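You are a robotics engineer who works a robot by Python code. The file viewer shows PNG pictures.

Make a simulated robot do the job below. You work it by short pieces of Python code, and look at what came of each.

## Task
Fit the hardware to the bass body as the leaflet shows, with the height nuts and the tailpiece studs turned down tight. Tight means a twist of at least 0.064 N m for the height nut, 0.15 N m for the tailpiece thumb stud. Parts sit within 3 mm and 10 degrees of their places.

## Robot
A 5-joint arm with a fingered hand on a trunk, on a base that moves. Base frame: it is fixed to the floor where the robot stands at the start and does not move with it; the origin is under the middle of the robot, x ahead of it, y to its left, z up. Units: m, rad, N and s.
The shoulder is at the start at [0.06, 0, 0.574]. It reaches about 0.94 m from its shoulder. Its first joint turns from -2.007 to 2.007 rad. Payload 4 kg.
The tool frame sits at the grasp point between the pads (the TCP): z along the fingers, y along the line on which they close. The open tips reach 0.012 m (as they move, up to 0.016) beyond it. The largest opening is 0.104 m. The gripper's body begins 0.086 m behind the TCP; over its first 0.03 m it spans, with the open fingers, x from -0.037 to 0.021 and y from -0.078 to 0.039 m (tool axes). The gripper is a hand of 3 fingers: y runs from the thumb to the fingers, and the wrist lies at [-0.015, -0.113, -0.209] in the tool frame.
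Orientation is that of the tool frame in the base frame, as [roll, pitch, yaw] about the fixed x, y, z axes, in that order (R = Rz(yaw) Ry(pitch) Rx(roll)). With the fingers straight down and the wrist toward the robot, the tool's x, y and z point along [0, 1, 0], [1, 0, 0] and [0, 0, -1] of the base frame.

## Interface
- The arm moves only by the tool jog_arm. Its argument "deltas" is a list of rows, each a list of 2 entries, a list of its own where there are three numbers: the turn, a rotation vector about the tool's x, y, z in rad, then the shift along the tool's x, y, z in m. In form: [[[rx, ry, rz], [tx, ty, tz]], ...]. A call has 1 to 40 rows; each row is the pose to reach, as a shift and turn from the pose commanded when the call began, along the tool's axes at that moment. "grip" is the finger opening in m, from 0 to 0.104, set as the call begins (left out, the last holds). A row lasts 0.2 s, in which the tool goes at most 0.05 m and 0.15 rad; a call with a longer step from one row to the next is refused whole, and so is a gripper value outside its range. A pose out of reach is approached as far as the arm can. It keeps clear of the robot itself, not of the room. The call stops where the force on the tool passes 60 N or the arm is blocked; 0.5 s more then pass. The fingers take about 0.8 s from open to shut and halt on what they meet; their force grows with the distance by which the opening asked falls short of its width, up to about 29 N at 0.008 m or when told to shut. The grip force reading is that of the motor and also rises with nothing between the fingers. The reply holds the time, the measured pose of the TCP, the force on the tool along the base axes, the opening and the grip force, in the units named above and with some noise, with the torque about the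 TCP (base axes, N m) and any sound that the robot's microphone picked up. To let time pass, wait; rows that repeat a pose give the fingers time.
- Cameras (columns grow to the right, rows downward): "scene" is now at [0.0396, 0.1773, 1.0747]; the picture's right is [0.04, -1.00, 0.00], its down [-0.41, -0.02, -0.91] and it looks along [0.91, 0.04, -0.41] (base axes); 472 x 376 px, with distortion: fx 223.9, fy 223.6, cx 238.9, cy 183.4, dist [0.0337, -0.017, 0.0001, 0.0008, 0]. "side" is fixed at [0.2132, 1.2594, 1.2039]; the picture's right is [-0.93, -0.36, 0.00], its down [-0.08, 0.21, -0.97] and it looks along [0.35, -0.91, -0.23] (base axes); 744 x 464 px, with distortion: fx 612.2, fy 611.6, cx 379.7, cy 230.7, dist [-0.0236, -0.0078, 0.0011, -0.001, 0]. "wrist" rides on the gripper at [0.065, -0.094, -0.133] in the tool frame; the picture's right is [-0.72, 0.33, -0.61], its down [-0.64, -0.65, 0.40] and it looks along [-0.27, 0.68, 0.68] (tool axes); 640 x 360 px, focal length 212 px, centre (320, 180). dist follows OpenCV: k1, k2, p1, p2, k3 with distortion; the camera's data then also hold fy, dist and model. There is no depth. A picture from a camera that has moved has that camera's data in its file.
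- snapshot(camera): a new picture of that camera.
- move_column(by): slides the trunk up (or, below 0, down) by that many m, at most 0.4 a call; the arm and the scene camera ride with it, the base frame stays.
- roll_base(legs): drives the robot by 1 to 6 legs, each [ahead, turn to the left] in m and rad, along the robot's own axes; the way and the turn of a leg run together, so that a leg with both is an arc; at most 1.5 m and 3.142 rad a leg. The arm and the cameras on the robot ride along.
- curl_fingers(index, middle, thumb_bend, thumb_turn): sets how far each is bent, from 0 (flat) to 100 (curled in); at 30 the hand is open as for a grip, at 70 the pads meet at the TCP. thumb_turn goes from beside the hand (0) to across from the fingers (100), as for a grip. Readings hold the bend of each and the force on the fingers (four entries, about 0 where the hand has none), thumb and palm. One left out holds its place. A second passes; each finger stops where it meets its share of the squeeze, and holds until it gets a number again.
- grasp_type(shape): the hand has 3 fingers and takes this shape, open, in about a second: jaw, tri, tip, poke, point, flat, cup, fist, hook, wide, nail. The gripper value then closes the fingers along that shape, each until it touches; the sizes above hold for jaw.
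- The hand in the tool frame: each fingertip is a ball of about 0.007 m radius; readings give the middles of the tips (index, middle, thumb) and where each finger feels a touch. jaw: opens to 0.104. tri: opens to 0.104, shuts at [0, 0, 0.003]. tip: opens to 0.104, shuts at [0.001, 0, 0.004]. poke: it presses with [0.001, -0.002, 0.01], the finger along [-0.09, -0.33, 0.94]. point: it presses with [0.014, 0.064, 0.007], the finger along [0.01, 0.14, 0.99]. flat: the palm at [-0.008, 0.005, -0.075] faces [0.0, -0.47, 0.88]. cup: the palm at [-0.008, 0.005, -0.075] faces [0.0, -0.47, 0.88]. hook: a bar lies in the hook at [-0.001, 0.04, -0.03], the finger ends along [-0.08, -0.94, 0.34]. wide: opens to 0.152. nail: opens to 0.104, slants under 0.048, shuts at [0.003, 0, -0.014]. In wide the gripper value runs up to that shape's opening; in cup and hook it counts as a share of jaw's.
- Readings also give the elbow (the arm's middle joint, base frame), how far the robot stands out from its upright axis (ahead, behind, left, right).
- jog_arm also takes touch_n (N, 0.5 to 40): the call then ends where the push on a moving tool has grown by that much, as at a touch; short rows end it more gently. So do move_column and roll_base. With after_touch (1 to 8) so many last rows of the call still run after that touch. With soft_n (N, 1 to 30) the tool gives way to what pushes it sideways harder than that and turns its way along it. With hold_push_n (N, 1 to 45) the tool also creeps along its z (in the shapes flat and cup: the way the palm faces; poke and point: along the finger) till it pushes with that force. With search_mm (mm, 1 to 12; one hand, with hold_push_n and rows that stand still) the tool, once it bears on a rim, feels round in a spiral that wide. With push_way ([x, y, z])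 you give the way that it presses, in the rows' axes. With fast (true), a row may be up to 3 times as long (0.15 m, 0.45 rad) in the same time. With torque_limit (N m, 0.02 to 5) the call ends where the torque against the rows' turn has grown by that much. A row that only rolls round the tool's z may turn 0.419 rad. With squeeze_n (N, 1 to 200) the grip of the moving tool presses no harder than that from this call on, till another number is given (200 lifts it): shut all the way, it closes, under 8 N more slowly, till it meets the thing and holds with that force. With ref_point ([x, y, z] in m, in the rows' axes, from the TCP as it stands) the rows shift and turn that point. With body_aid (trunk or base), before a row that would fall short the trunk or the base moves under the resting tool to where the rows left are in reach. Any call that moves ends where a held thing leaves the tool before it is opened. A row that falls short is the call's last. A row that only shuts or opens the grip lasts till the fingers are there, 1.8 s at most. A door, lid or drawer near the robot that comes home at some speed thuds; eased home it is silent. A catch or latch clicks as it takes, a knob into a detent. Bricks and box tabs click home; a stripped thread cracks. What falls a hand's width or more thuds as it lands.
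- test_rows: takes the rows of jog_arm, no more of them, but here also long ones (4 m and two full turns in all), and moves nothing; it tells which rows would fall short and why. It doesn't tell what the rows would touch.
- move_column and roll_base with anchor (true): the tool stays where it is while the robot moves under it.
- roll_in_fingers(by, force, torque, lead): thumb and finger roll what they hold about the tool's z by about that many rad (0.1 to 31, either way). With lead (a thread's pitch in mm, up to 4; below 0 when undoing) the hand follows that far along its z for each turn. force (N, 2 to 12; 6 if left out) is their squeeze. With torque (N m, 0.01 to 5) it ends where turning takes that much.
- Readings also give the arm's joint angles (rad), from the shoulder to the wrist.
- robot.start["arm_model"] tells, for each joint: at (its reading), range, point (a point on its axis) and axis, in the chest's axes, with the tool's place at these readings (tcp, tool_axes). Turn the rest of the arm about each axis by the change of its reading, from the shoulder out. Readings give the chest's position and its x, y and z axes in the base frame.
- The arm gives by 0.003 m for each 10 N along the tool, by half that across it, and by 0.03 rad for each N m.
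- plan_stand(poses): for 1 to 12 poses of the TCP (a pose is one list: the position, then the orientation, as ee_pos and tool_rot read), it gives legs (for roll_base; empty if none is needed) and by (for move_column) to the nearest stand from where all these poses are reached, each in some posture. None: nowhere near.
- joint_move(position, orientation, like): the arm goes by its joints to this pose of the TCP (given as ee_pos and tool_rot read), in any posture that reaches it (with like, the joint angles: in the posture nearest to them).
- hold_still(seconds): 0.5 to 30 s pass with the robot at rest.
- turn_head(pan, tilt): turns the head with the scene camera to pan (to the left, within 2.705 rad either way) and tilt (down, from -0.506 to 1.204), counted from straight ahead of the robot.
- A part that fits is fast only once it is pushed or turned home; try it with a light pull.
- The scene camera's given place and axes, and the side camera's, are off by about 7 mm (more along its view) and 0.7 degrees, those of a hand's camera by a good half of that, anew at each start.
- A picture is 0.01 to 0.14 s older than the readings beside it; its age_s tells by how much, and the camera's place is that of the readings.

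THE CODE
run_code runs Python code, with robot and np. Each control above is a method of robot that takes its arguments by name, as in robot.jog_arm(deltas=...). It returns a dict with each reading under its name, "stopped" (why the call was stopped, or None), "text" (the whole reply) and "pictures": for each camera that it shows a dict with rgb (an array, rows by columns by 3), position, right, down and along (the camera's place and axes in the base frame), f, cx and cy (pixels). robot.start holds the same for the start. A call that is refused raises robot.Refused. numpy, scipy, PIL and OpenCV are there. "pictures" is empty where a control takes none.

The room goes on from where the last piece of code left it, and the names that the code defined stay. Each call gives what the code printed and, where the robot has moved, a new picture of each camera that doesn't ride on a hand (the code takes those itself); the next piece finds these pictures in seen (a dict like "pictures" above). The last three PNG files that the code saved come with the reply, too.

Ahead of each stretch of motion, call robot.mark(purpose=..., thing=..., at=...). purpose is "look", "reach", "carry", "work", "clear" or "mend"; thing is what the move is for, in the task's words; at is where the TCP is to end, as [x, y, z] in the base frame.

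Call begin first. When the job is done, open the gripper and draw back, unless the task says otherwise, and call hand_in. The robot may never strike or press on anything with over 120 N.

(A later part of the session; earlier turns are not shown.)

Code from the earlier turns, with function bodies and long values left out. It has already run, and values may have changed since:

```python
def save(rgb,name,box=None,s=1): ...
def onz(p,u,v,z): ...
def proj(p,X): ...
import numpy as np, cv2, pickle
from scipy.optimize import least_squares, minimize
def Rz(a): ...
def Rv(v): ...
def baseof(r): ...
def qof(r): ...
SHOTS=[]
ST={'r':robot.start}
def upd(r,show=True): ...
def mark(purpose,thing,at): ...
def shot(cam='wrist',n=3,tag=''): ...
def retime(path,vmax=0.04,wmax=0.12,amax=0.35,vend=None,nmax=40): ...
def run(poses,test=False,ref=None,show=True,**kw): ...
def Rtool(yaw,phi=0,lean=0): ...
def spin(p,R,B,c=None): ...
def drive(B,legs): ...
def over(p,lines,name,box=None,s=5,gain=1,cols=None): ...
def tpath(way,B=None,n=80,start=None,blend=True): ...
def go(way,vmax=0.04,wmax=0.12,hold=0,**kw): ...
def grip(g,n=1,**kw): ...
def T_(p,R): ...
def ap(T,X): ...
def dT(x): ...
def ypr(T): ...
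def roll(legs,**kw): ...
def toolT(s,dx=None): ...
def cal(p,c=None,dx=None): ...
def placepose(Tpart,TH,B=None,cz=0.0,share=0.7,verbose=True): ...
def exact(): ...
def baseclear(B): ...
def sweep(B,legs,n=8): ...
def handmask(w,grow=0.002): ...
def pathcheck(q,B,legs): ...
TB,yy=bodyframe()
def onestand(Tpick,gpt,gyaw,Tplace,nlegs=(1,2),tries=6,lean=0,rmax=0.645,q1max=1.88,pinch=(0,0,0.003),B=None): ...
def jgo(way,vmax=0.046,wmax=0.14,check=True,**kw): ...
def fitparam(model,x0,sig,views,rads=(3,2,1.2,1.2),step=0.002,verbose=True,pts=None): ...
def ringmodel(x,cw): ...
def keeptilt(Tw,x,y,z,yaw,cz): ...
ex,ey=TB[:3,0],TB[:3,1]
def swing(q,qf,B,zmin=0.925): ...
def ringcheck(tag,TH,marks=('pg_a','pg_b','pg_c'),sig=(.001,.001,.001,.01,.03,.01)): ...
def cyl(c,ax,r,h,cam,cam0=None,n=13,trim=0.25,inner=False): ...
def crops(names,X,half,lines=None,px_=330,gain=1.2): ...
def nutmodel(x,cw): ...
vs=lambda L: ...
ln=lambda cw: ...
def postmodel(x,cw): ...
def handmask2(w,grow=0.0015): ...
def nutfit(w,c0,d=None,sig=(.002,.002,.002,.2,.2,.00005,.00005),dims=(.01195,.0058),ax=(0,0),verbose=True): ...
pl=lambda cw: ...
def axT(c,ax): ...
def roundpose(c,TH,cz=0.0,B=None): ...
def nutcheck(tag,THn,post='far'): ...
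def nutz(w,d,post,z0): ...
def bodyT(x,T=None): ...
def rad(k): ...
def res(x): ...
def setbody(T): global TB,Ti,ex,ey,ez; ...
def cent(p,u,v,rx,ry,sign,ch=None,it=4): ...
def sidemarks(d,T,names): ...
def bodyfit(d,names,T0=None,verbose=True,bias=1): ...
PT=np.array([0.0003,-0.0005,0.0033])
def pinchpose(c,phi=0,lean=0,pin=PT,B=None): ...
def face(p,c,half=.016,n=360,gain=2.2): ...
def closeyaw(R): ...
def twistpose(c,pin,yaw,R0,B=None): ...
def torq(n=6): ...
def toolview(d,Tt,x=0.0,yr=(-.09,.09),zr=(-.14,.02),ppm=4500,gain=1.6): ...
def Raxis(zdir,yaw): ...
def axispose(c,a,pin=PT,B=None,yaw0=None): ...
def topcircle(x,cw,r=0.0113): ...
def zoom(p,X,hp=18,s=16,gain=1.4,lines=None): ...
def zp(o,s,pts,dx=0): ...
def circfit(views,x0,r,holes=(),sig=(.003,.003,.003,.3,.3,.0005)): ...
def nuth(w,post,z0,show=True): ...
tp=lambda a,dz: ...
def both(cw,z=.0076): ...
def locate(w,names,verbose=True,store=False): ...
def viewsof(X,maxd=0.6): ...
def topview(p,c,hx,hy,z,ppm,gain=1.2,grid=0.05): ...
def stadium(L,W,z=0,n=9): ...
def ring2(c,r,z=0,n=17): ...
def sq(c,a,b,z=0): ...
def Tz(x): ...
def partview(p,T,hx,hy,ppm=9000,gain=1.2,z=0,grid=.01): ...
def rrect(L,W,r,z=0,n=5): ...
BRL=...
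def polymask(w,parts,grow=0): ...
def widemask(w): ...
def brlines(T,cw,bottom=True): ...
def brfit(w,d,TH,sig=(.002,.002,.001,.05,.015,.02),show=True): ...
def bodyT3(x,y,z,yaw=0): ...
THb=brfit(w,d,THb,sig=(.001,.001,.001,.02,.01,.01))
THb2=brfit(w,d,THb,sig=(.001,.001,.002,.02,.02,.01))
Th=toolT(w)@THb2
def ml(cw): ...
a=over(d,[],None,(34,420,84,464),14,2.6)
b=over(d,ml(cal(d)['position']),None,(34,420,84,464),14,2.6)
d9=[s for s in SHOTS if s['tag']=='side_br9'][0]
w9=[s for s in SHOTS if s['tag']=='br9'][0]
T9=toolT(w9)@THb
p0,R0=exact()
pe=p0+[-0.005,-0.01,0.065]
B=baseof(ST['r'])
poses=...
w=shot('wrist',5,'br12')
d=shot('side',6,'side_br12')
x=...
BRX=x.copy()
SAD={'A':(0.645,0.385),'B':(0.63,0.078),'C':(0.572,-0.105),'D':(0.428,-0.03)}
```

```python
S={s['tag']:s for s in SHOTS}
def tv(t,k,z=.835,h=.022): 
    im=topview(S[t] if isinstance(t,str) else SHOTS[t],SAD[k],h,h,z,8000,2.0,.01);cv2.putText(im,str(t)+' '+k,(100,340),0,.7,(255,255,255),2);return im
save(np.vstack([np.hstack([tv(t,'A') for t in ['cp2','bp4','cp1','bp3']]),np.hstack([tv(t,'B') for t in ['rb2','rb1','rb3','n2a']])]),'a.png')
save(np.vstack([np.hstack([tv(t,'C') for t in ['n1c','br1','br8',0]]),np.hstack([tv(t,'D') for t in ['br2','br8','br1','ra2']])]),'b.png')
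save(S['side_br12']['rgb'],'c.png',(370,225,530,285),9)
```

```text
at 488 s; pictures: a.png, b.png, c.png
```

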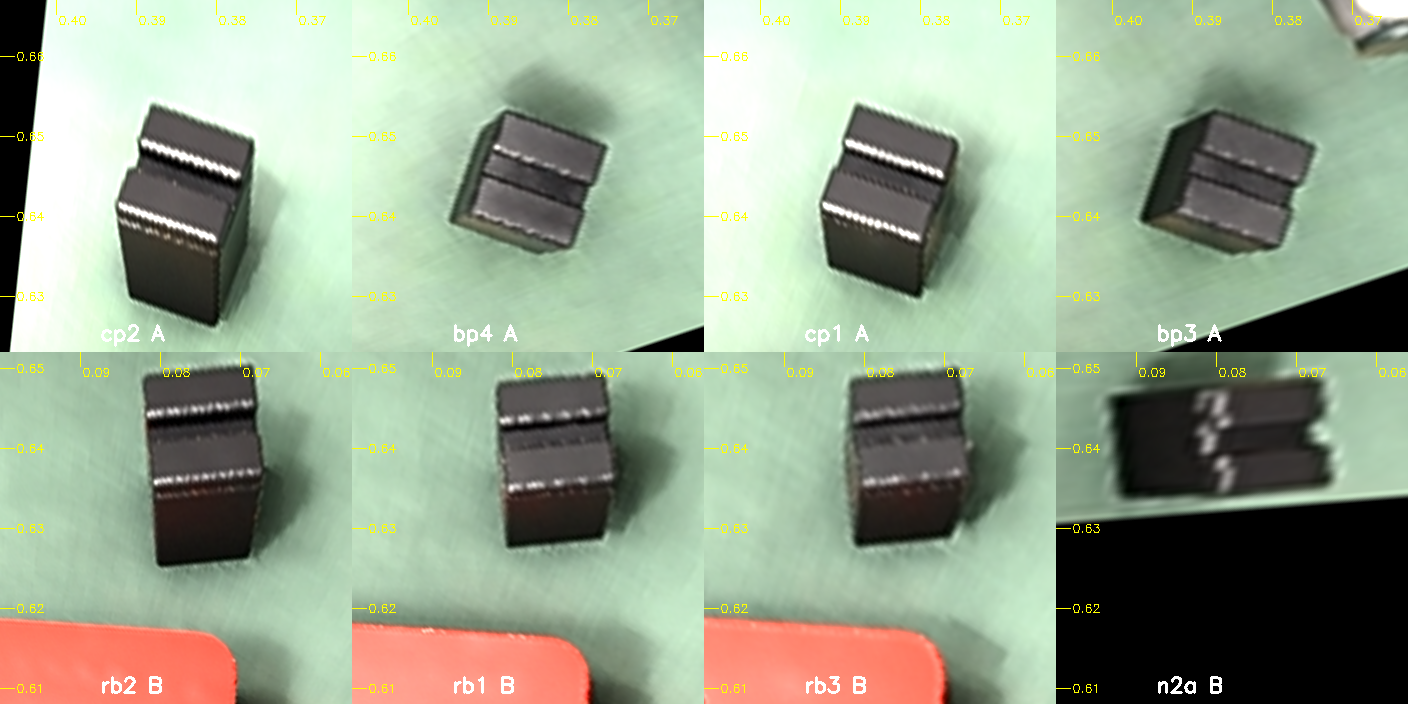

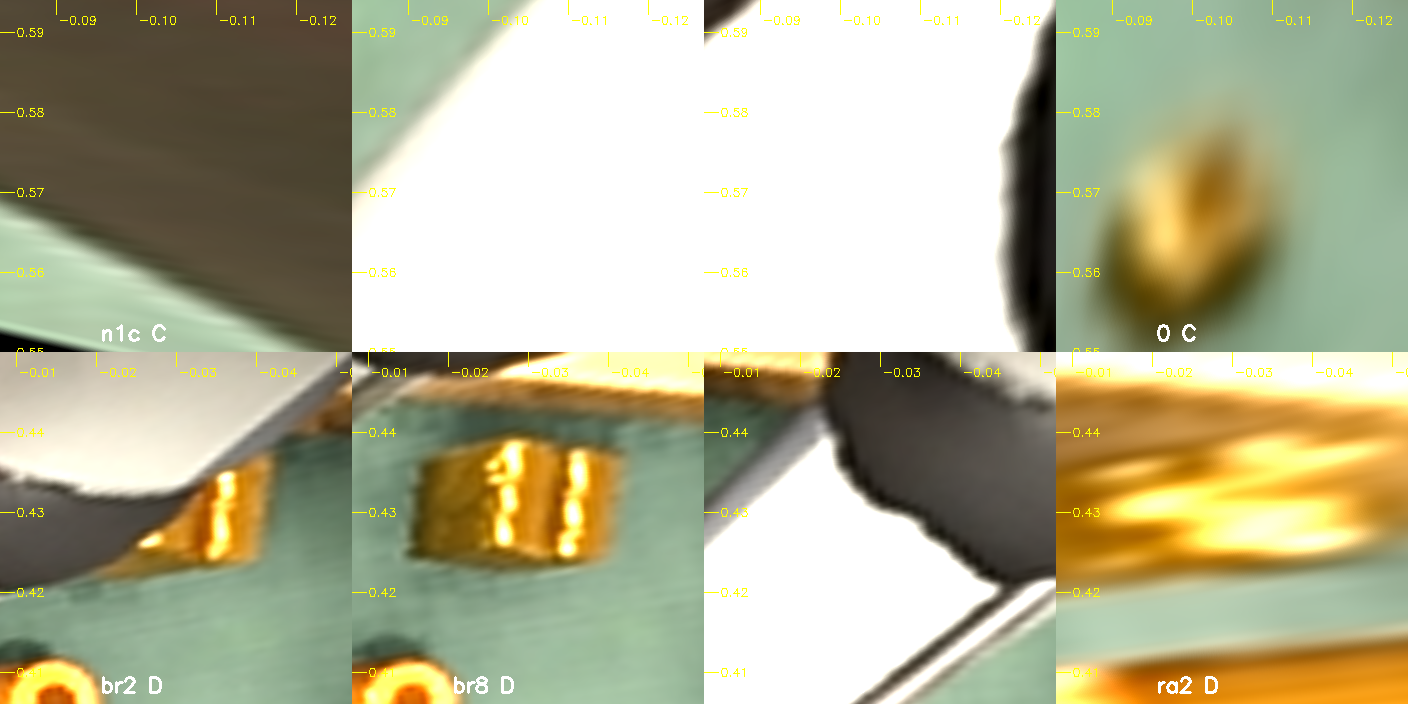

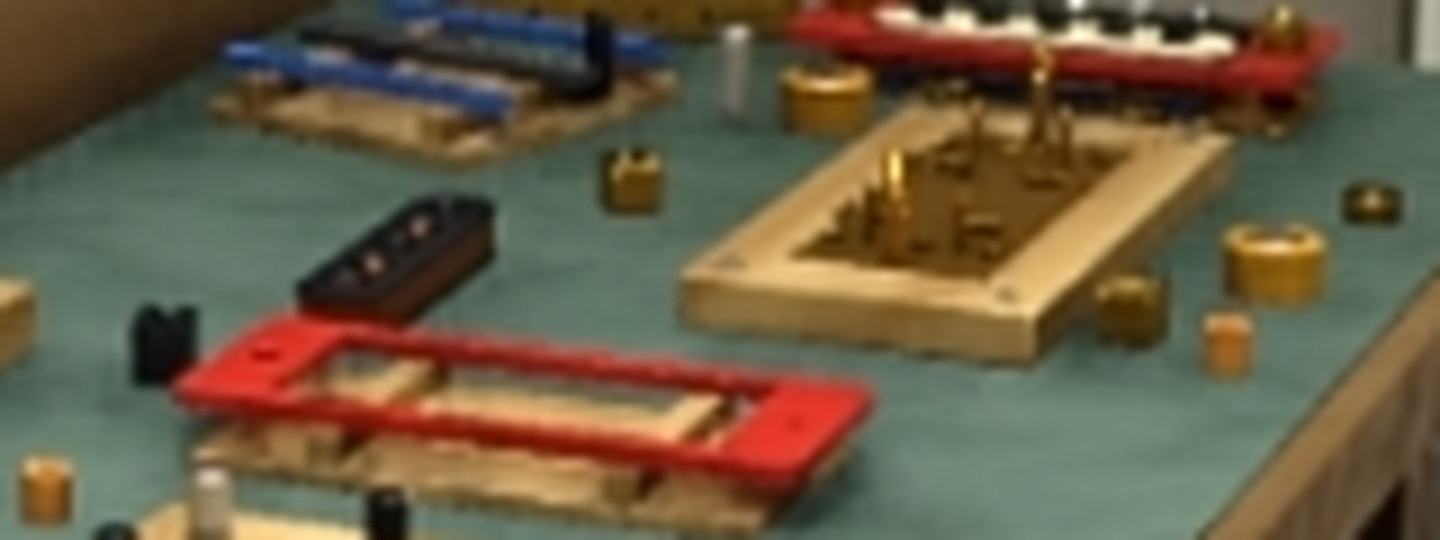

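```python
def boxlines(T,cw,a=.0136,h=.015,g=.004,gd=.003,inner=True):
    """saddle: frame at top centre, groove along its y; visible edges only"""
    c=ap(np.linalg.inv(T),cw);s=a/2;L=[];sx,sy=np.sign(c[0]),np.sign(c[1]);vx,vy=abs(c[0])>s,abs(c[1])>s
    seg=lambda p,q,t=.12:L.append(ap(T,np.array([np.array(p)+(np.array(q)-p)*t,np.array(p)+(np.array(q)-p)*(1-t)])))
    seg([-sx*s,-s,0],[-sx*s,s,0])
    for u in(1,-1): seg([u*s,-sy*s,0],[u*g/2,-sy*s,0],.2)
    if vx: seg([sx*s,-s,-h],[sx*s,s,-h]);seg([sx*s,-sy*s,0],[sx*s,-sy*s,-h])
    if vy: seg([-s,sy*s,-h],[s,sy*s,-h]);seg([-sx*s,sy*s,0],[-sx*s,sy*s,-h])
    if inner or not vx: seg([sx*s,-s,0],[sx*s,s,0])
    if inner or not vy:
        for u in(1,-1): seg([u*s,sy*s,0],[u*g/2,sy*s,0],.2)
    return L
def sadfit(views,x0,sig=(.002,.002,.001,.15,.0003,.0006),dims=(.0136,.015),inner=False,show='a.png',rads=(3,2,1.2,1)):
    m=lambda x,cw:boxlines(Tz(x[:4]),cw,x[4],x[5],inner=inner)
    x=fitparam(m,[*x0,*dims],sig,[(cal(v),handmask(v) if v['cam']=='wrist' and v['state'].get('shape')=='tip' else None,1) for v in views],rads=rads,step=0.001)
    if show: save(crops(views,x[:3]-[0,0,.006],.018,lambda cw:boxlines(Tz(x[:4]),cw,x[4],x[5]),px_=1400//max(len(views),2),gain=1.8),show)
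    print('   groove yaw',round(np.degrees(x[3])+90,1));return x
xA=sadfit([S[t] for t in ['cp2','bp4','cp1','bp3']],[.6448,.3838,.8353,np.radians(-20)],show='a.png')
xB=sadfit([S[t] for t in ['rb2','rb1','rb3']],[.6425,.0745,.8353,np.radians(6)],show='b.png')
xD=sadfit([S[t] for t in ['br8','br2']],[.431,-.0335,.8353,np.radians(-95)],show='c.png',sig=(.002,.002,.0003,.15,.0001,.0001))
```

```text
n 226 med px 0.24 x [ 644.56  383.84  836.18 -331.72   13.64   16.45] +- [0.04 0.02 0.12 6.89 0.04 0.16]
   groove yaw 71.0
   n 162 med px 0.22 x [640.98  74.69 837.39  92.49  13.41  16.12] +- [0.22 0.03 0.31 7.4  0.08 0.19]
   groove yaw 95.3
   n 82 med px 0.19 x [  431.48   -33.83   835.25 -1744.2     13.55    14.97] +- [ 0.1   0.31  0.27 19.57  0.08  0.1 ]
   groove yaw -9.9
at 488 s; pictures: a.png, b.png, c.png
```

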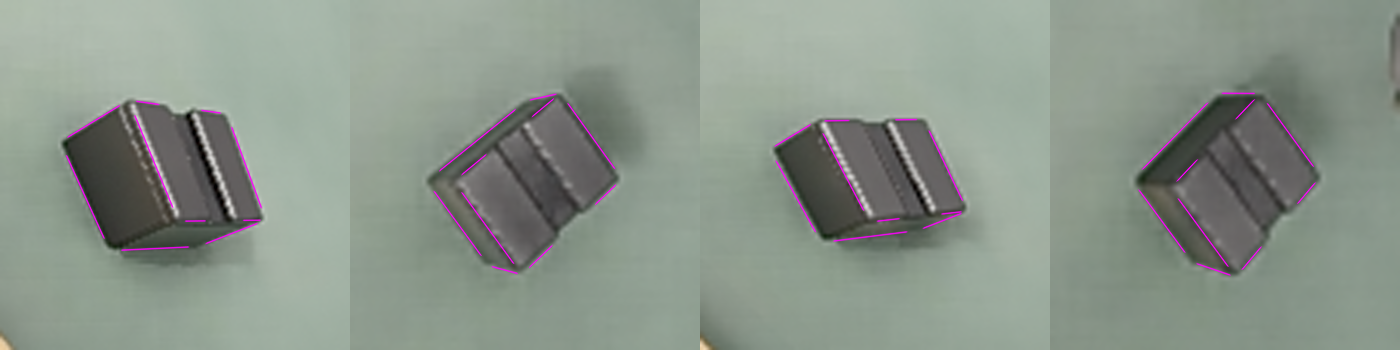

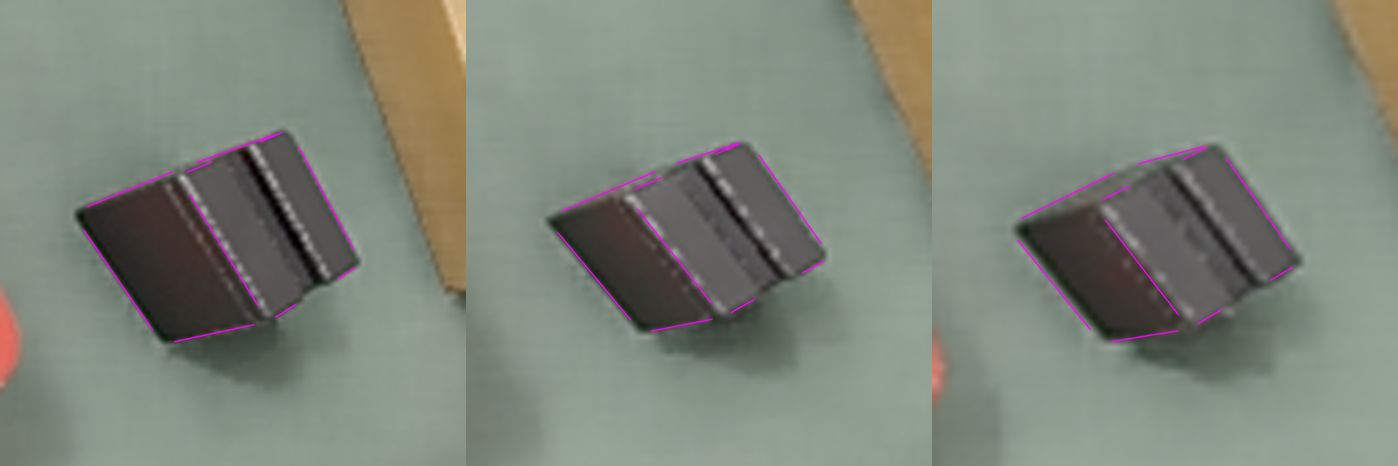

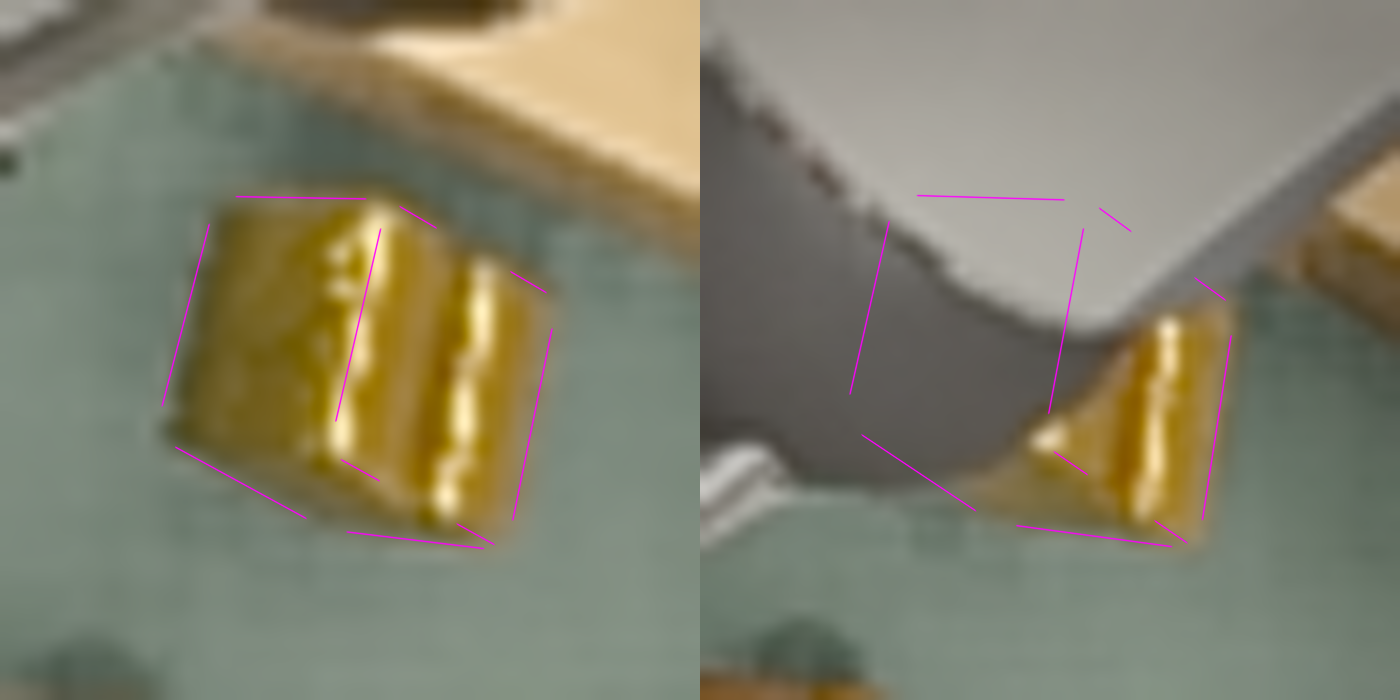

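```python
SH=.0163;POCK={1:-.0285,2:-.0095,3:.0095,4:.0285}
TBR=bodyT3(0,.062,.020)@dT(BRX*[1,1,1,0,0,1])
def pockT(i,z=0.0,flip=0): return TBR@T_([POCK[i],0,z],Rz(flip)) if False else TBR@np.block([[Rz(flip),np.array([[POCK[i]],[0],[z]])],[np.zeros((1,3)),np.ones((1,1))]])
TD=Tz([.4315,-.0335,.8365,np.radians(-97.5)])
gpt=TD[:3,3]-[0,0,.005]
for i in (4,1):
    print(i);sol=onestand(TD,gpt,np.radians(-97.5),pockT(i,.009),nlegs=(1,2),tries=6)
    if i==4: sol4=sol
```

```text
4
  cost 1.00 [[-0.33, -0.027], [0.009, -0.929]] [0.112 0.579] 38 phi 23.1 [1.88 0.56] [0.22 0.44] clear 0.036
  cost 1.03 [[-0.324, -0.462], [0.18, -0.887]] [0.171 0.699] 15 phi 16.3 [1.61 0.64] [-0.05  0.35] clear 0.028
  cost 3.31 [[0.93, 1.79], [-1.562, -2.55]] [0.065 0.386] 49 phi 37.1 [1.88 0.39] [0.22 0.55] clear -0.08
1
  cost 0.96 [[-0.306, -0.084], [-0.0, -0.862]] [0.099 0.595] 38 phi 23.6 [1.88 0.58] [0.22 0.39] clear 0.035
  cost 3.01 [[0.791, 1.872], [-1.328, -2.686]] [0.055 0.471] 46 phi 32.6 [1.88 0.47] [0.22 0.47] clear -0.062
  cost 13.31 [[2.833, 15.676], [-4.429, -16.714]] [0.147 0.672] 33 phi 18.5 [1.88 0.64] [0.22 0.33] clear -0.004
at 488 s; pictures: none, as the robot has not moved
```

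```python
legs=np.array([[-0.33,-0.027],[0,-0.94]]);B=baseof(ST['r']);print(pathcheck(qof(ST['r']),B,legs)[0],min(baseclear(b) for b in sweep(B,legs)))
def gp(c,yaw,lean=0,pin=PT,B=None):
    p,R,ph=twistpose(np.array(c),pin,yaw,Rtool(yaw)@Rv([lean,0,0]),B);print('   slant %.1f'%np.degrees(ph));return p,R
pg,Rg=gp(gpt,np.radians(-97.5),B=drive(B,legs))
mark('reach','saddle',pg)
upd(robot.grasp_type(shape='tip'))
roll(legs)
pg,Rg=gp(gpt+[0,0,.04],np.radians(-97.5))
r=jgo([(pg,Rg)],grip=0.025)
w=shot('wrist',5,'sd1')
xD=sadfit([w],[*TD[:3,3],np.radians(-97.5)],sig=(.002,.002,.0003,.1,.0001,.0002),dims=(.0136,SH))
save(w['rgb'],'b.png',(160,80,480,360),4)
```

```text
0.15285713511762428 0.03607723479381089
   slant 23.5
t 488.5 F [-0.1, -0.3, 0.4] T [-0.02, -0.04, 0.0] gap 0.0975 gf 0.0 ff [0.0, 0.1, 0.0, 0.0, 0.0] q [ 1.789  0.188  1.85   0.6   -0.119] B [0.0988 0.901  1.6131 0.9714]
t 493.4 F [-0.2, 0.1, 0.0] T [-0.01, 0.02, -0.02] gap 0.097 gf 0.0 ff [0.0, 0.0, 0.0, 0.1, 0.0] q [ 1.791  0.187  1.852  0.6   -0.119] B [0.108  0.5816 0.6588 0.9721]
   base err mm [-0.3066 10.453 ] deg 0.7249927226009425 tcp [0.3838 0.1573 0.9477]
   slant 23.3
   path clear 0.256 min z 0.874
t 496.2 F [0.4, -0.1, 0.1] T [-0.04, 0.01, 0.03] gap 0.0239 gf 0.1 ff [0.0, 0.0, 0.1, 0.0, 0.0] q [1.876 0.672 1.45  0.272 0.62 ] B [0.1081 0.5817 0.6593 0.9721]
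   at [ 0.4308 -0.0338  0.8739] err mm [ 0.8907 -0.0032 -0.5575] deg [-0.0606  0.035   0.1301]
Traceback (most recent call last):
  File "code153", line 11, in <module>
    xD=sadfit([w],[*TD[:3,3],np.radians(-97.5)],sig=(.002,.002,.0003,.1,.0001,.0002),dims=(.0136,SH))
  File "code151", line 15, in sadfit
    x=fitparam(m,[*x0,*dims],sig,[(cal(v),handmask(v) if v['cam']=='wrist' and v['state'].get('shape')=='tip' else None,1) for v in views],rads=rads,step=0.001)
ValueError: need at least one array to concatenate
at 496 s; pictures: scene, side
```

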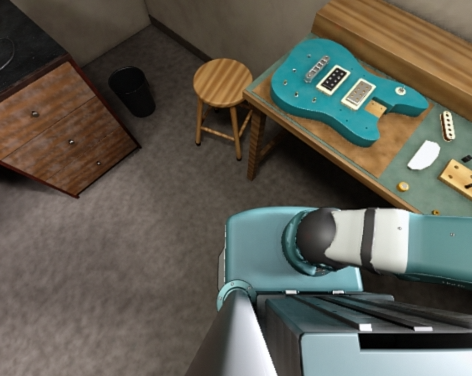

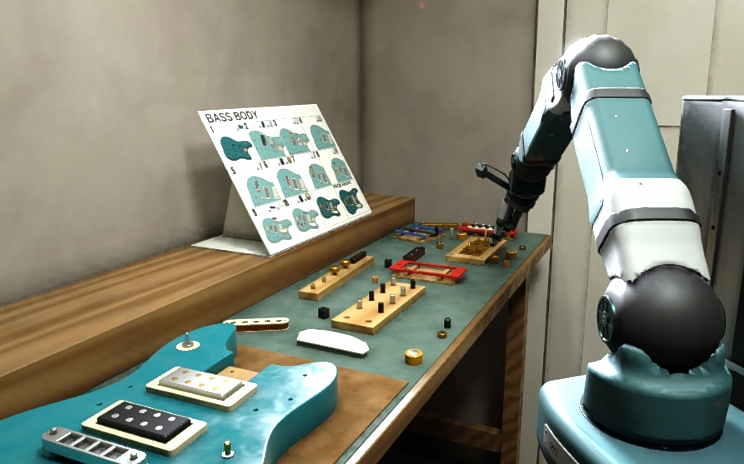

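```python
save(over(w,boxlines(TD,cal(w)['position'],h=SH),None,(100,60,460,360),4,1.2),'b.png')
```

```text
at 496 s; pictures: b.png
```

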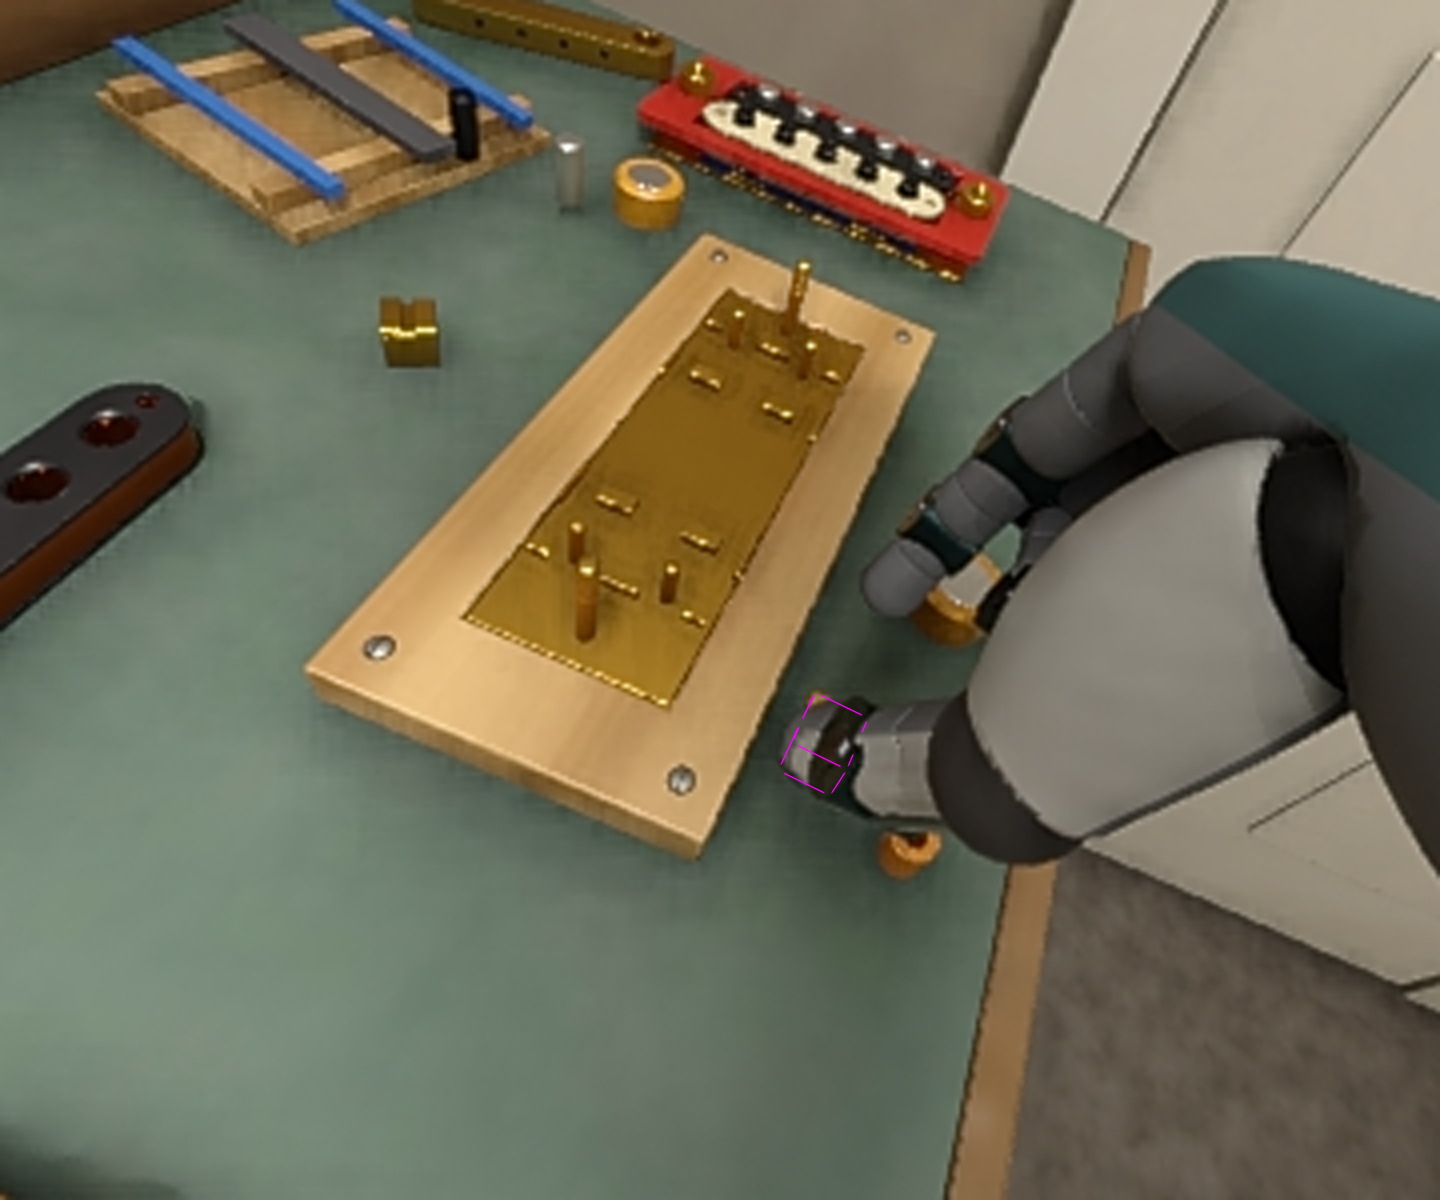

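```python
c=onz(cal(w),100+409/4,60+317/4,.8365);print(c)
xC=sadfit([w],[*c,np.radians(20)],sig=(.002,.002,.0003,.3,.0001,.0002),dims=(.0136,SH),show='b.png')
pg,Rg=gp(gpt+[0,0,.009],np.radians(-97.5))
r=go([(pg,Rg)],vmax=0.02)
w=shot('wrist',5,'sd2')
save(zoom(w,TD[:3,3],28,14,1.3,lambda cw:boxlines(TD,cw,h=SH))[0],'a.png')
```

```text
[ 0.5754 -0.1086  0.8365]
   n 56 med px 0.15 x [ 578.24 -111.46  836.54  549.31   13.53   16.19] +- [ 0.27  0.36  0.29 18.91  0.09  0.2 ]
   groove yaw 121.5
   slant 23.3
t 497.3 F [0.3, -0.2, 0.2] T [0.0, 0.03, 0.03] gap 0.0252 gf 0.1 ff [0.1, 0.1, 0.0, 0.0, 0.0] q [1.878 0.71  1.48  0.204 0.62 ] B [0.1081 0.5816 0.6593 0.9721]
   at [ 0.4294 -0.0328  0.8432] err mm [-0.4208  1.0156 -0.213 ] deg [-0.0644  0.0516  0.1037]
at 497 s; pictures: scene, side, b.png, a.png
```

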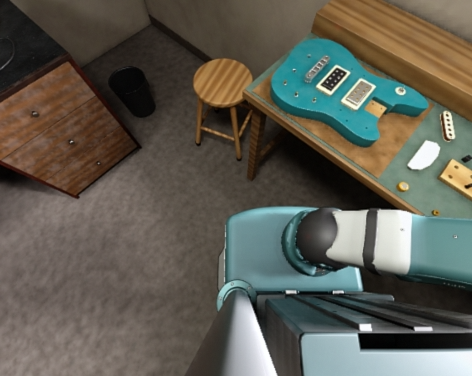

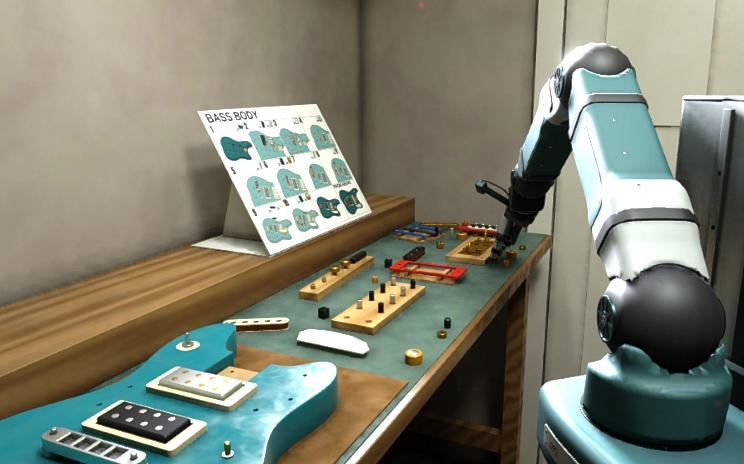

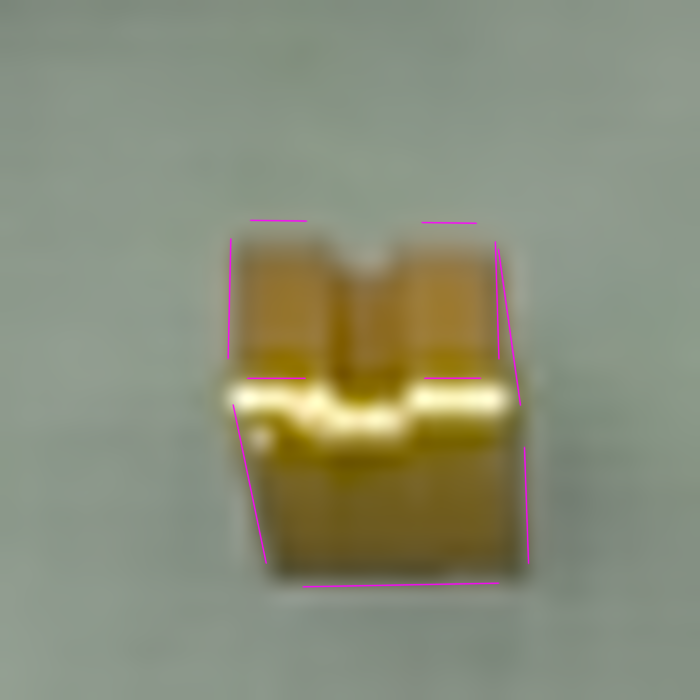

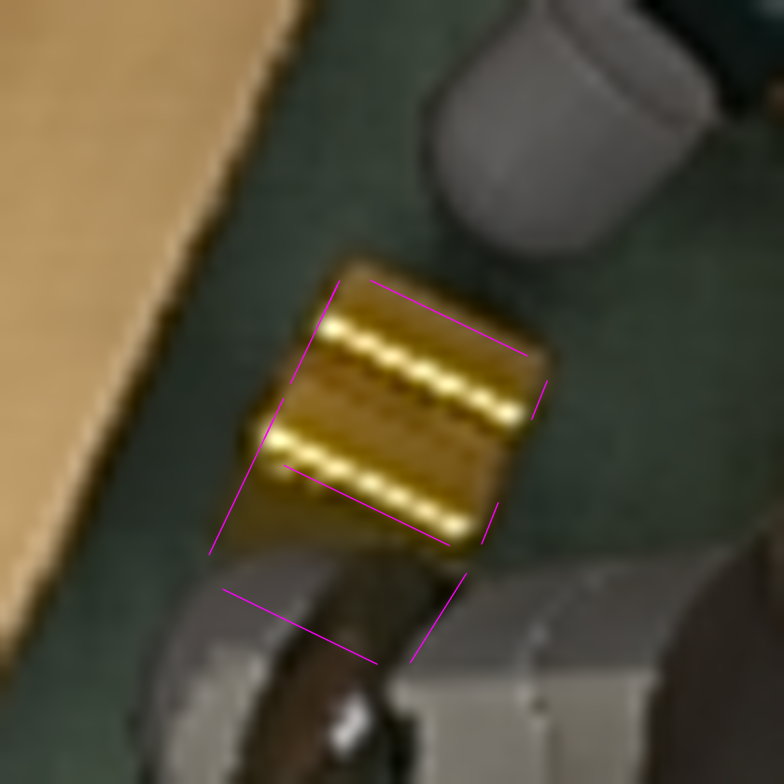

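```python
def tipmask(w):
    t=np.array(w['state']['fingertips'])
    return polymask(w,[[(t[0],.0075),(t[0]+[0,.012,-.014],.0085)],[(t[2],.0085),(t[2]+[0,-.006,-.017],.0115)],[(t[2]+[0,-.006,-.017],.0105),((0,-.033,-.05),.011)],[((0,-.033,-.05),.014),((0,-.02,-.08),.026)]])
def sadfit(views,x0,sig=(.002,.002,.0003,.1,.00005,.0001),dims=(.0136,SH),inner=False,show='a.png',rads=(2.5,1.5,1,1)):
    m=lambda x,cw:boxlines(Tz(x[:4]),cw,x[4],x[5],inner=inner)
    x=fitparam(m,[*x0,*dims],sig,[(cal(v),tipmask(v) if v['cam']=='wrist' else None,1) for v in views],rads=rads,step=0.0007)
    if show: save(crops(views,x[:3]-[0,0,.006],.018,lambda cw:boxlines(Tz(x[:4]),cw,x[4],x[5]),px_=700,gain=1.6),show)
    print('   groove yaw',round(np.degrees(x[3])+90,1));return x
xD=sadfit([w],[.4315,-.0345,.8365,np.radians(-97.5)])
TD=Tz(xD[:4]);gpt=TD[:3,3]-[0,0,.0045]
pg,Rg=gp(gpt,xD[3]);p0,R0=exact()
r=run([(p0+(pg-p0)*[min(1,2*k),min(1,2*k),k],Rg) for k in [.3,.65,.9,1]],ref=(p0,R0))
r=grip(0,n=4,squeeze_n=6)
w=shot('wrist',5,'sd3');print(ap(np.linalg.inv(TD)@toolT(w),PT)*1e3)
save(zoom(w,TD[:3,3],28,14,1.3,lambda cw:boxlines(TD,cw,h=SH))[0],'b.png')
```

```text
n 23 med px 0.04 x [  431.63   -34.29   836.47 -1717.51    13.59    16.3 ] +- [ 0.16  0.24  0.3  26.62  0.05  0.1 ]
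   groove yaw -8.4
   slant 24.2
t 498.4 F [0.1, -0.5, -0.3] T [-0.02, -0.05, -0.01] gap 0.0252 gf 0.1 ff [0.1, 0.1, 0.0, 0.0, 0.1] q [1.88  0.728 1.475 0.187 0.644] B [0.1082 0.5816 0.6593 0.9721]
   err mm [-1.2524 -0.4502  0.4429] rot deg [ 0.2274 -0.1023 -0.0804]
t 500.2 F [0.8, -0.1, -0.2] T [0.02, -0.01, 0.02] gap 0.0104 gf 6.2 ff [5.0, 0.1, 0.0, 0.1, 5.0] q [1.88  0.728 1.475 0.187 0.644] B [0.1081 0.5817 0.6593 0.9721]
   >> mean force: [0.08, 0.06, -0.08] | touch: [[0.0012, 0.0047, 0.0038], -, [-0.0001, -0.0092, 0.0023]]
   tips [[0.0012, 0.0094, 0.0035], [-0.0086, -0.0022, -0.0542], [-0.0001, -0.0154, 0.0034]] ff [5.0, 0.1, 0.0, 0.1, 5.0, 0.0]
[ 1.0421  0.1115 -4.0858]
at 500 s; pictures: scene, side, a.png, b.png
```

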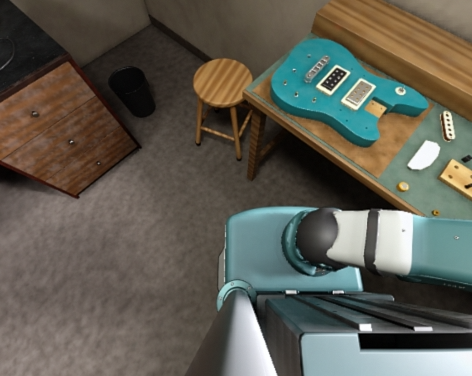

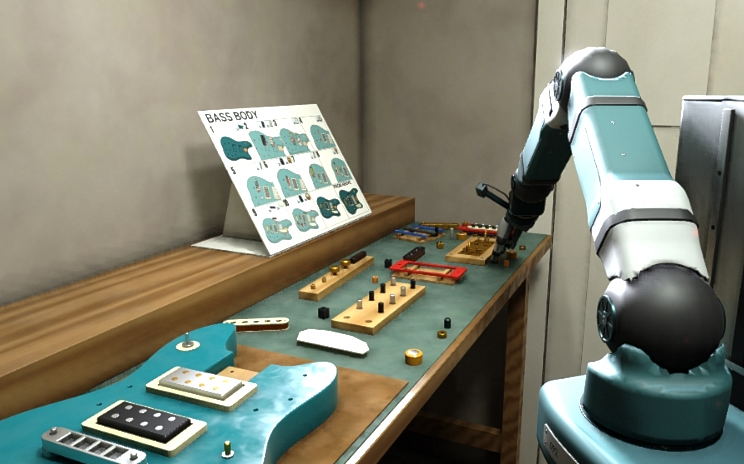

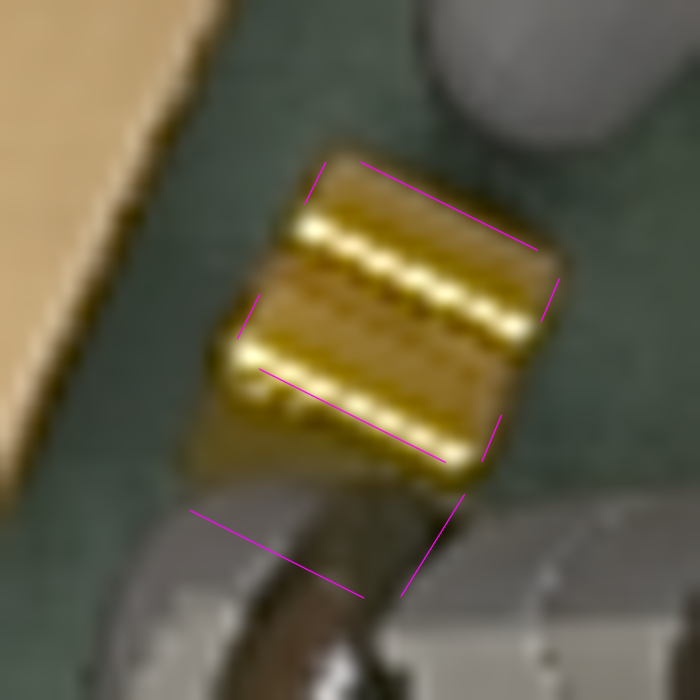

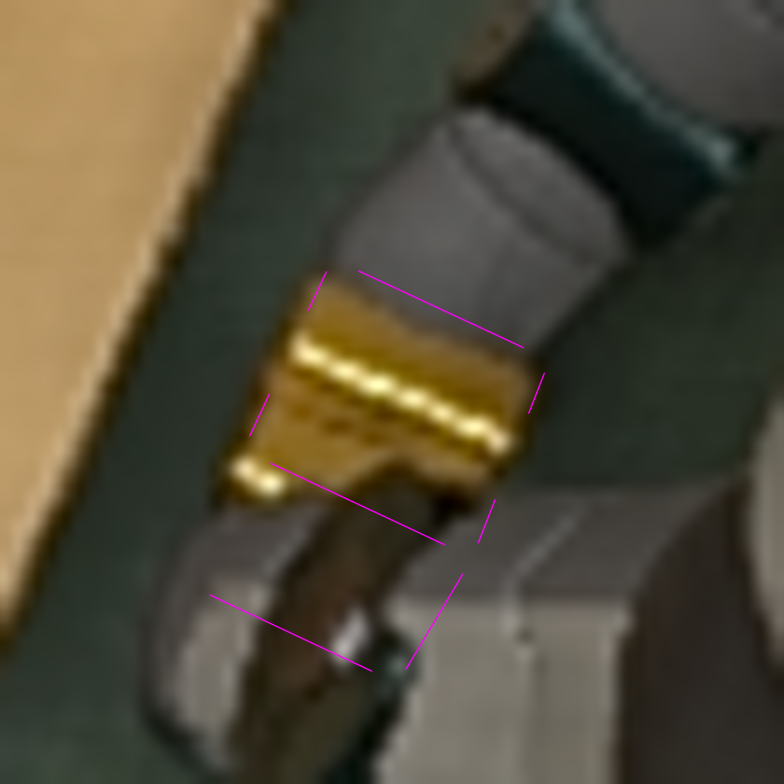

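```python
THs=np.linalg.inv(toolT(w))@TD;THs[1,3]=-0.0023;print(THs.round(4))
BD=.006 # pocket depth guess
def sadpose(i,zbot,TH,flip=0,share=.5):
    return placepose(pockT(i,zbot+SH,flip),TH,cz=-SH,share=share)[:2]
p,R=sadpose(4,.012,THs);p0,R0=exact();B=baseof(ST['r'])
mark('carry','saddle',p-[0,0,.015])
def carry(way,**kw): return jgo(way,**kw)
r=jgo([(p0+[0,0,.02],R0),(p0+[0.01,0.04,.085],R0),spin(np.array([0.62,0.45,0.965]),R,B)[:2],(p+[0,-.015,.035],R),(p,R)])
w=shot('wrist',5,'sd4');d=shot('side',8,'side_sd4');locate(w,['bu_n','bu_f'])
def sadview(w,d,Ts,half=.022):
    ml=lambda cw:boxlines(Ts,cw,h=SH)+[ap(TBR,l) for l in BRL]
    save(crops([w,d],Ts[:3,3]-[0,0,.012],half,ml,px_=720,gain=1.5),'a.png')
    Tb=np.linalg.inv(TBR)@Ts;print('saddle bottom in bridge',(ap(Tb,[0,0,-SH])*1e3).round(1),'ypr',ypr(Tb).round(1))
sadview(w,d,toolT(w)@THs)
```

```text
[[ 0.0039  0.9121  0.41    0.0019]
 [ 1.     -0.0023 -0.0045 -0.0023]
 [-0.0032  0.41   -0.9121 -0.0005]
 [ 0.      0.      0.      1.    ]]
   tilt -0.75 yaw -0.87 deg left
   path clear 0.131 min z 0.836
t 505.8 F [-0.1, -0.2, -0.6] T [0.0, 0.01, 0.01] gap 0.01 gf 6.2 ff [4.9, 0.1, 0.0, 0.0, 4.9] q [0.236 0.278 1.972 0.145 0.621] B [0.1082 0.5819 0.6593 0.9721]
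   >> touch: [[0.0009, 0.0063, 0.0046], -, [0.0005, -0.0079, 0.0027]]
   at [0.6641 0.8845 0.9079] err mm [-0.2217  0.5538 -3.4564] deg [-0.2664  0.122   0.1803]
     bu_n [-0.4  0.5] 154
     bu_f [-0.2  0.5] 114
   located 2 dx [-0.45  0.38  0.08] res 0.06
saddle bottom in bridge [28.6  0.1  8.3] ypr [-0.7 -0.3 -0.9]
at 506 s; pictures: scene, side, a.png
```

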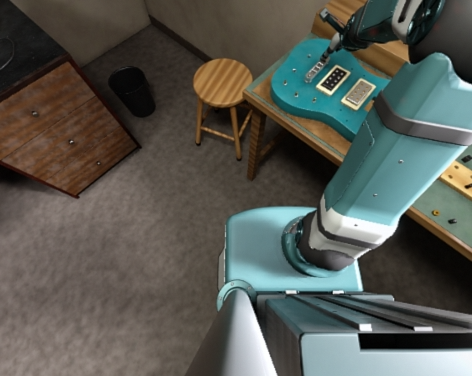

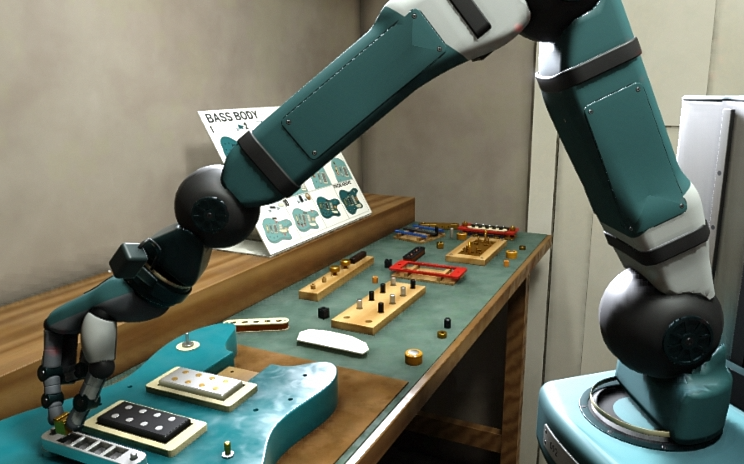

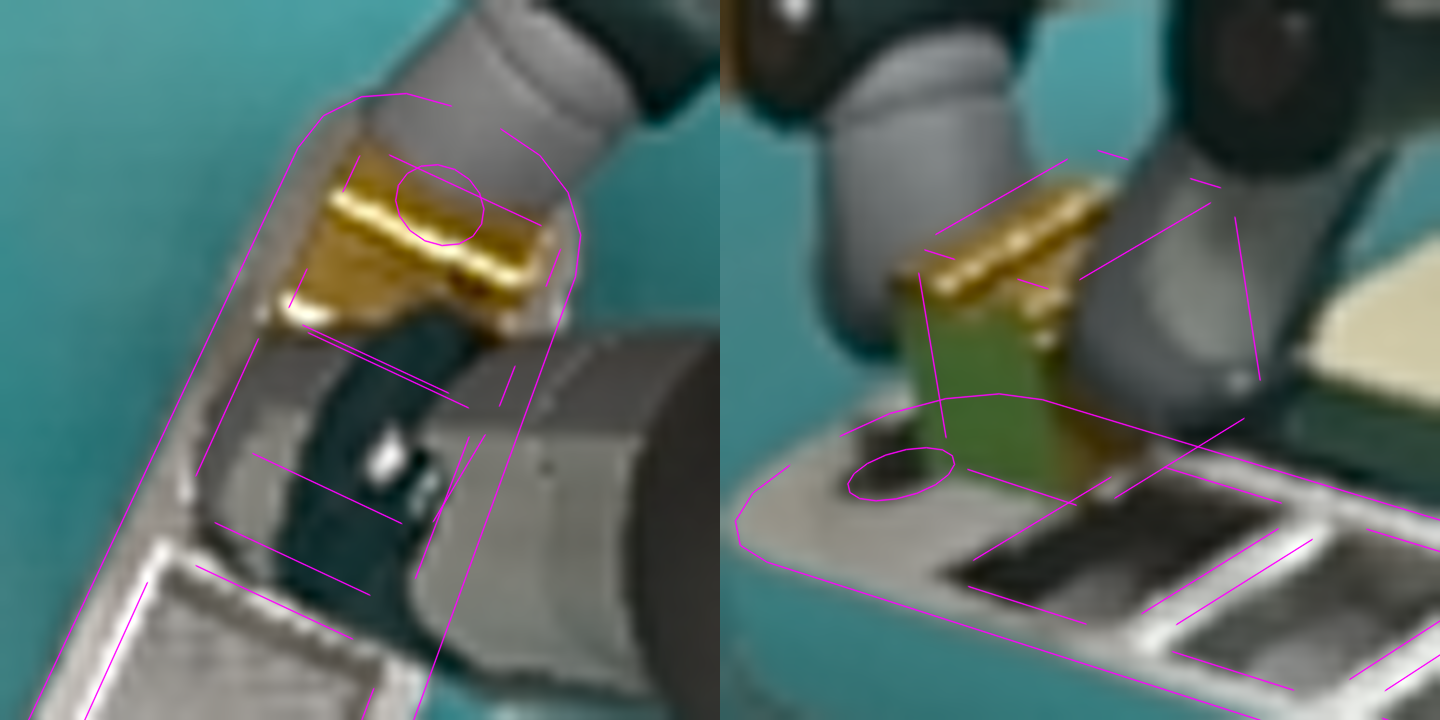

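```python
Ts=toolT(w)@THs
a,o1=zoom(w,Ts[:3,3]-[0,0,.004],20,18,1.5);b,o2=zoom(d,Ts[:3,3]-[0,0,.008],18,20,1.8);print(o1,o2)
save(np.hstack([a,b]),'a.png')
```

```text
(295, 205) (49, 404)
at 506 s; pictures: a.png
```

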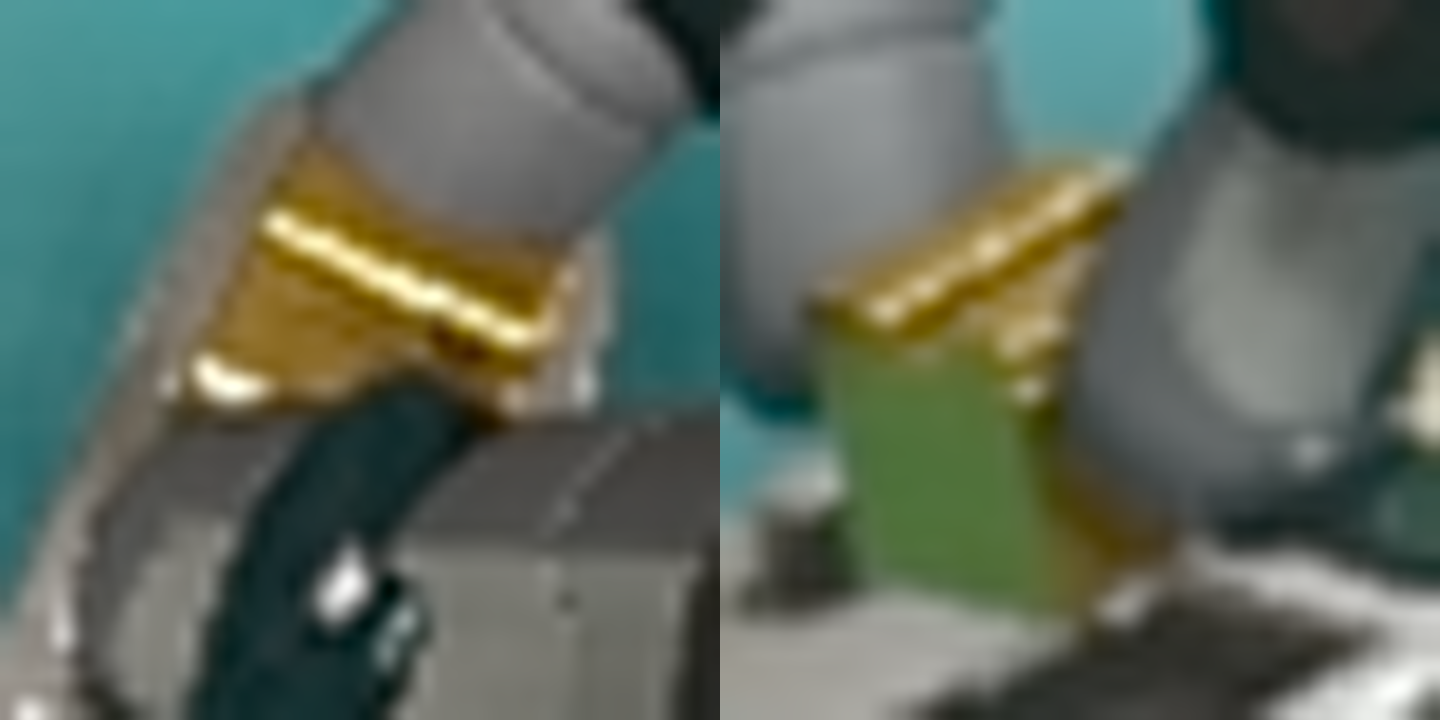

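```python
def cornerfit(T0,obs,h0,sig=(.003,.003,.003,.1,.1,.1,.002),s=.0067):
    def f_(x):
        T=T0@dT(x[:6]);res=[]
        for pc,(sx,sy,bz),u in obs: res+=list(proj(pc,ap(T,[sx*s,sy*s,-bz*(h0+x[6])]))[0]-u)
        return np.r_[res,x/np.array(sig)*.4]
    q=least_squares(f_,np.zeros(7),x_scale=sig);print('fit',(q.x*1e3).round(1),'h',round((h0+q.x[6])*1e3,1),'res',q.fun[:-7].round(1));return T0@dT(q.x[:6]),h0+q.x[6]
obs=[(cal(d),k,u) for k,u in zip([(1,1,0),(1,-1,0),(-1,1,0),(1,1,1),(-1,1,1)],zp(o2,20,[(812,298),(1060,152),(1012,352),(862,575),(1060,632)],720))]+[(cal(w),k,u) for k,u in zip([(1,1,0),(1,-1,0),(-1,1,0)],zp(o1,18,[(305,132),(582,262),(188,385)]))]
Ts2,hG=cornerfit(Ts,obs,.0155)
SH=hG;sadview(w,d,Ts2)
```

```text
fit [ 1.7  0.7 -2.  -2.6  7.6  0.4 -1. ] h 14.5 res [-0.  -0.2 -0.1 -0.1  0.2  0.2 -0.1 -0.2  0.2  0.2 -0.1  0.3 -0.3  0.1  0.2 -0.5]
saddle bottom in bridge [30.2  0.7  8.2] ypr [-0.7  0.2 -1.1]
at 506 s; pictures: a.png
```

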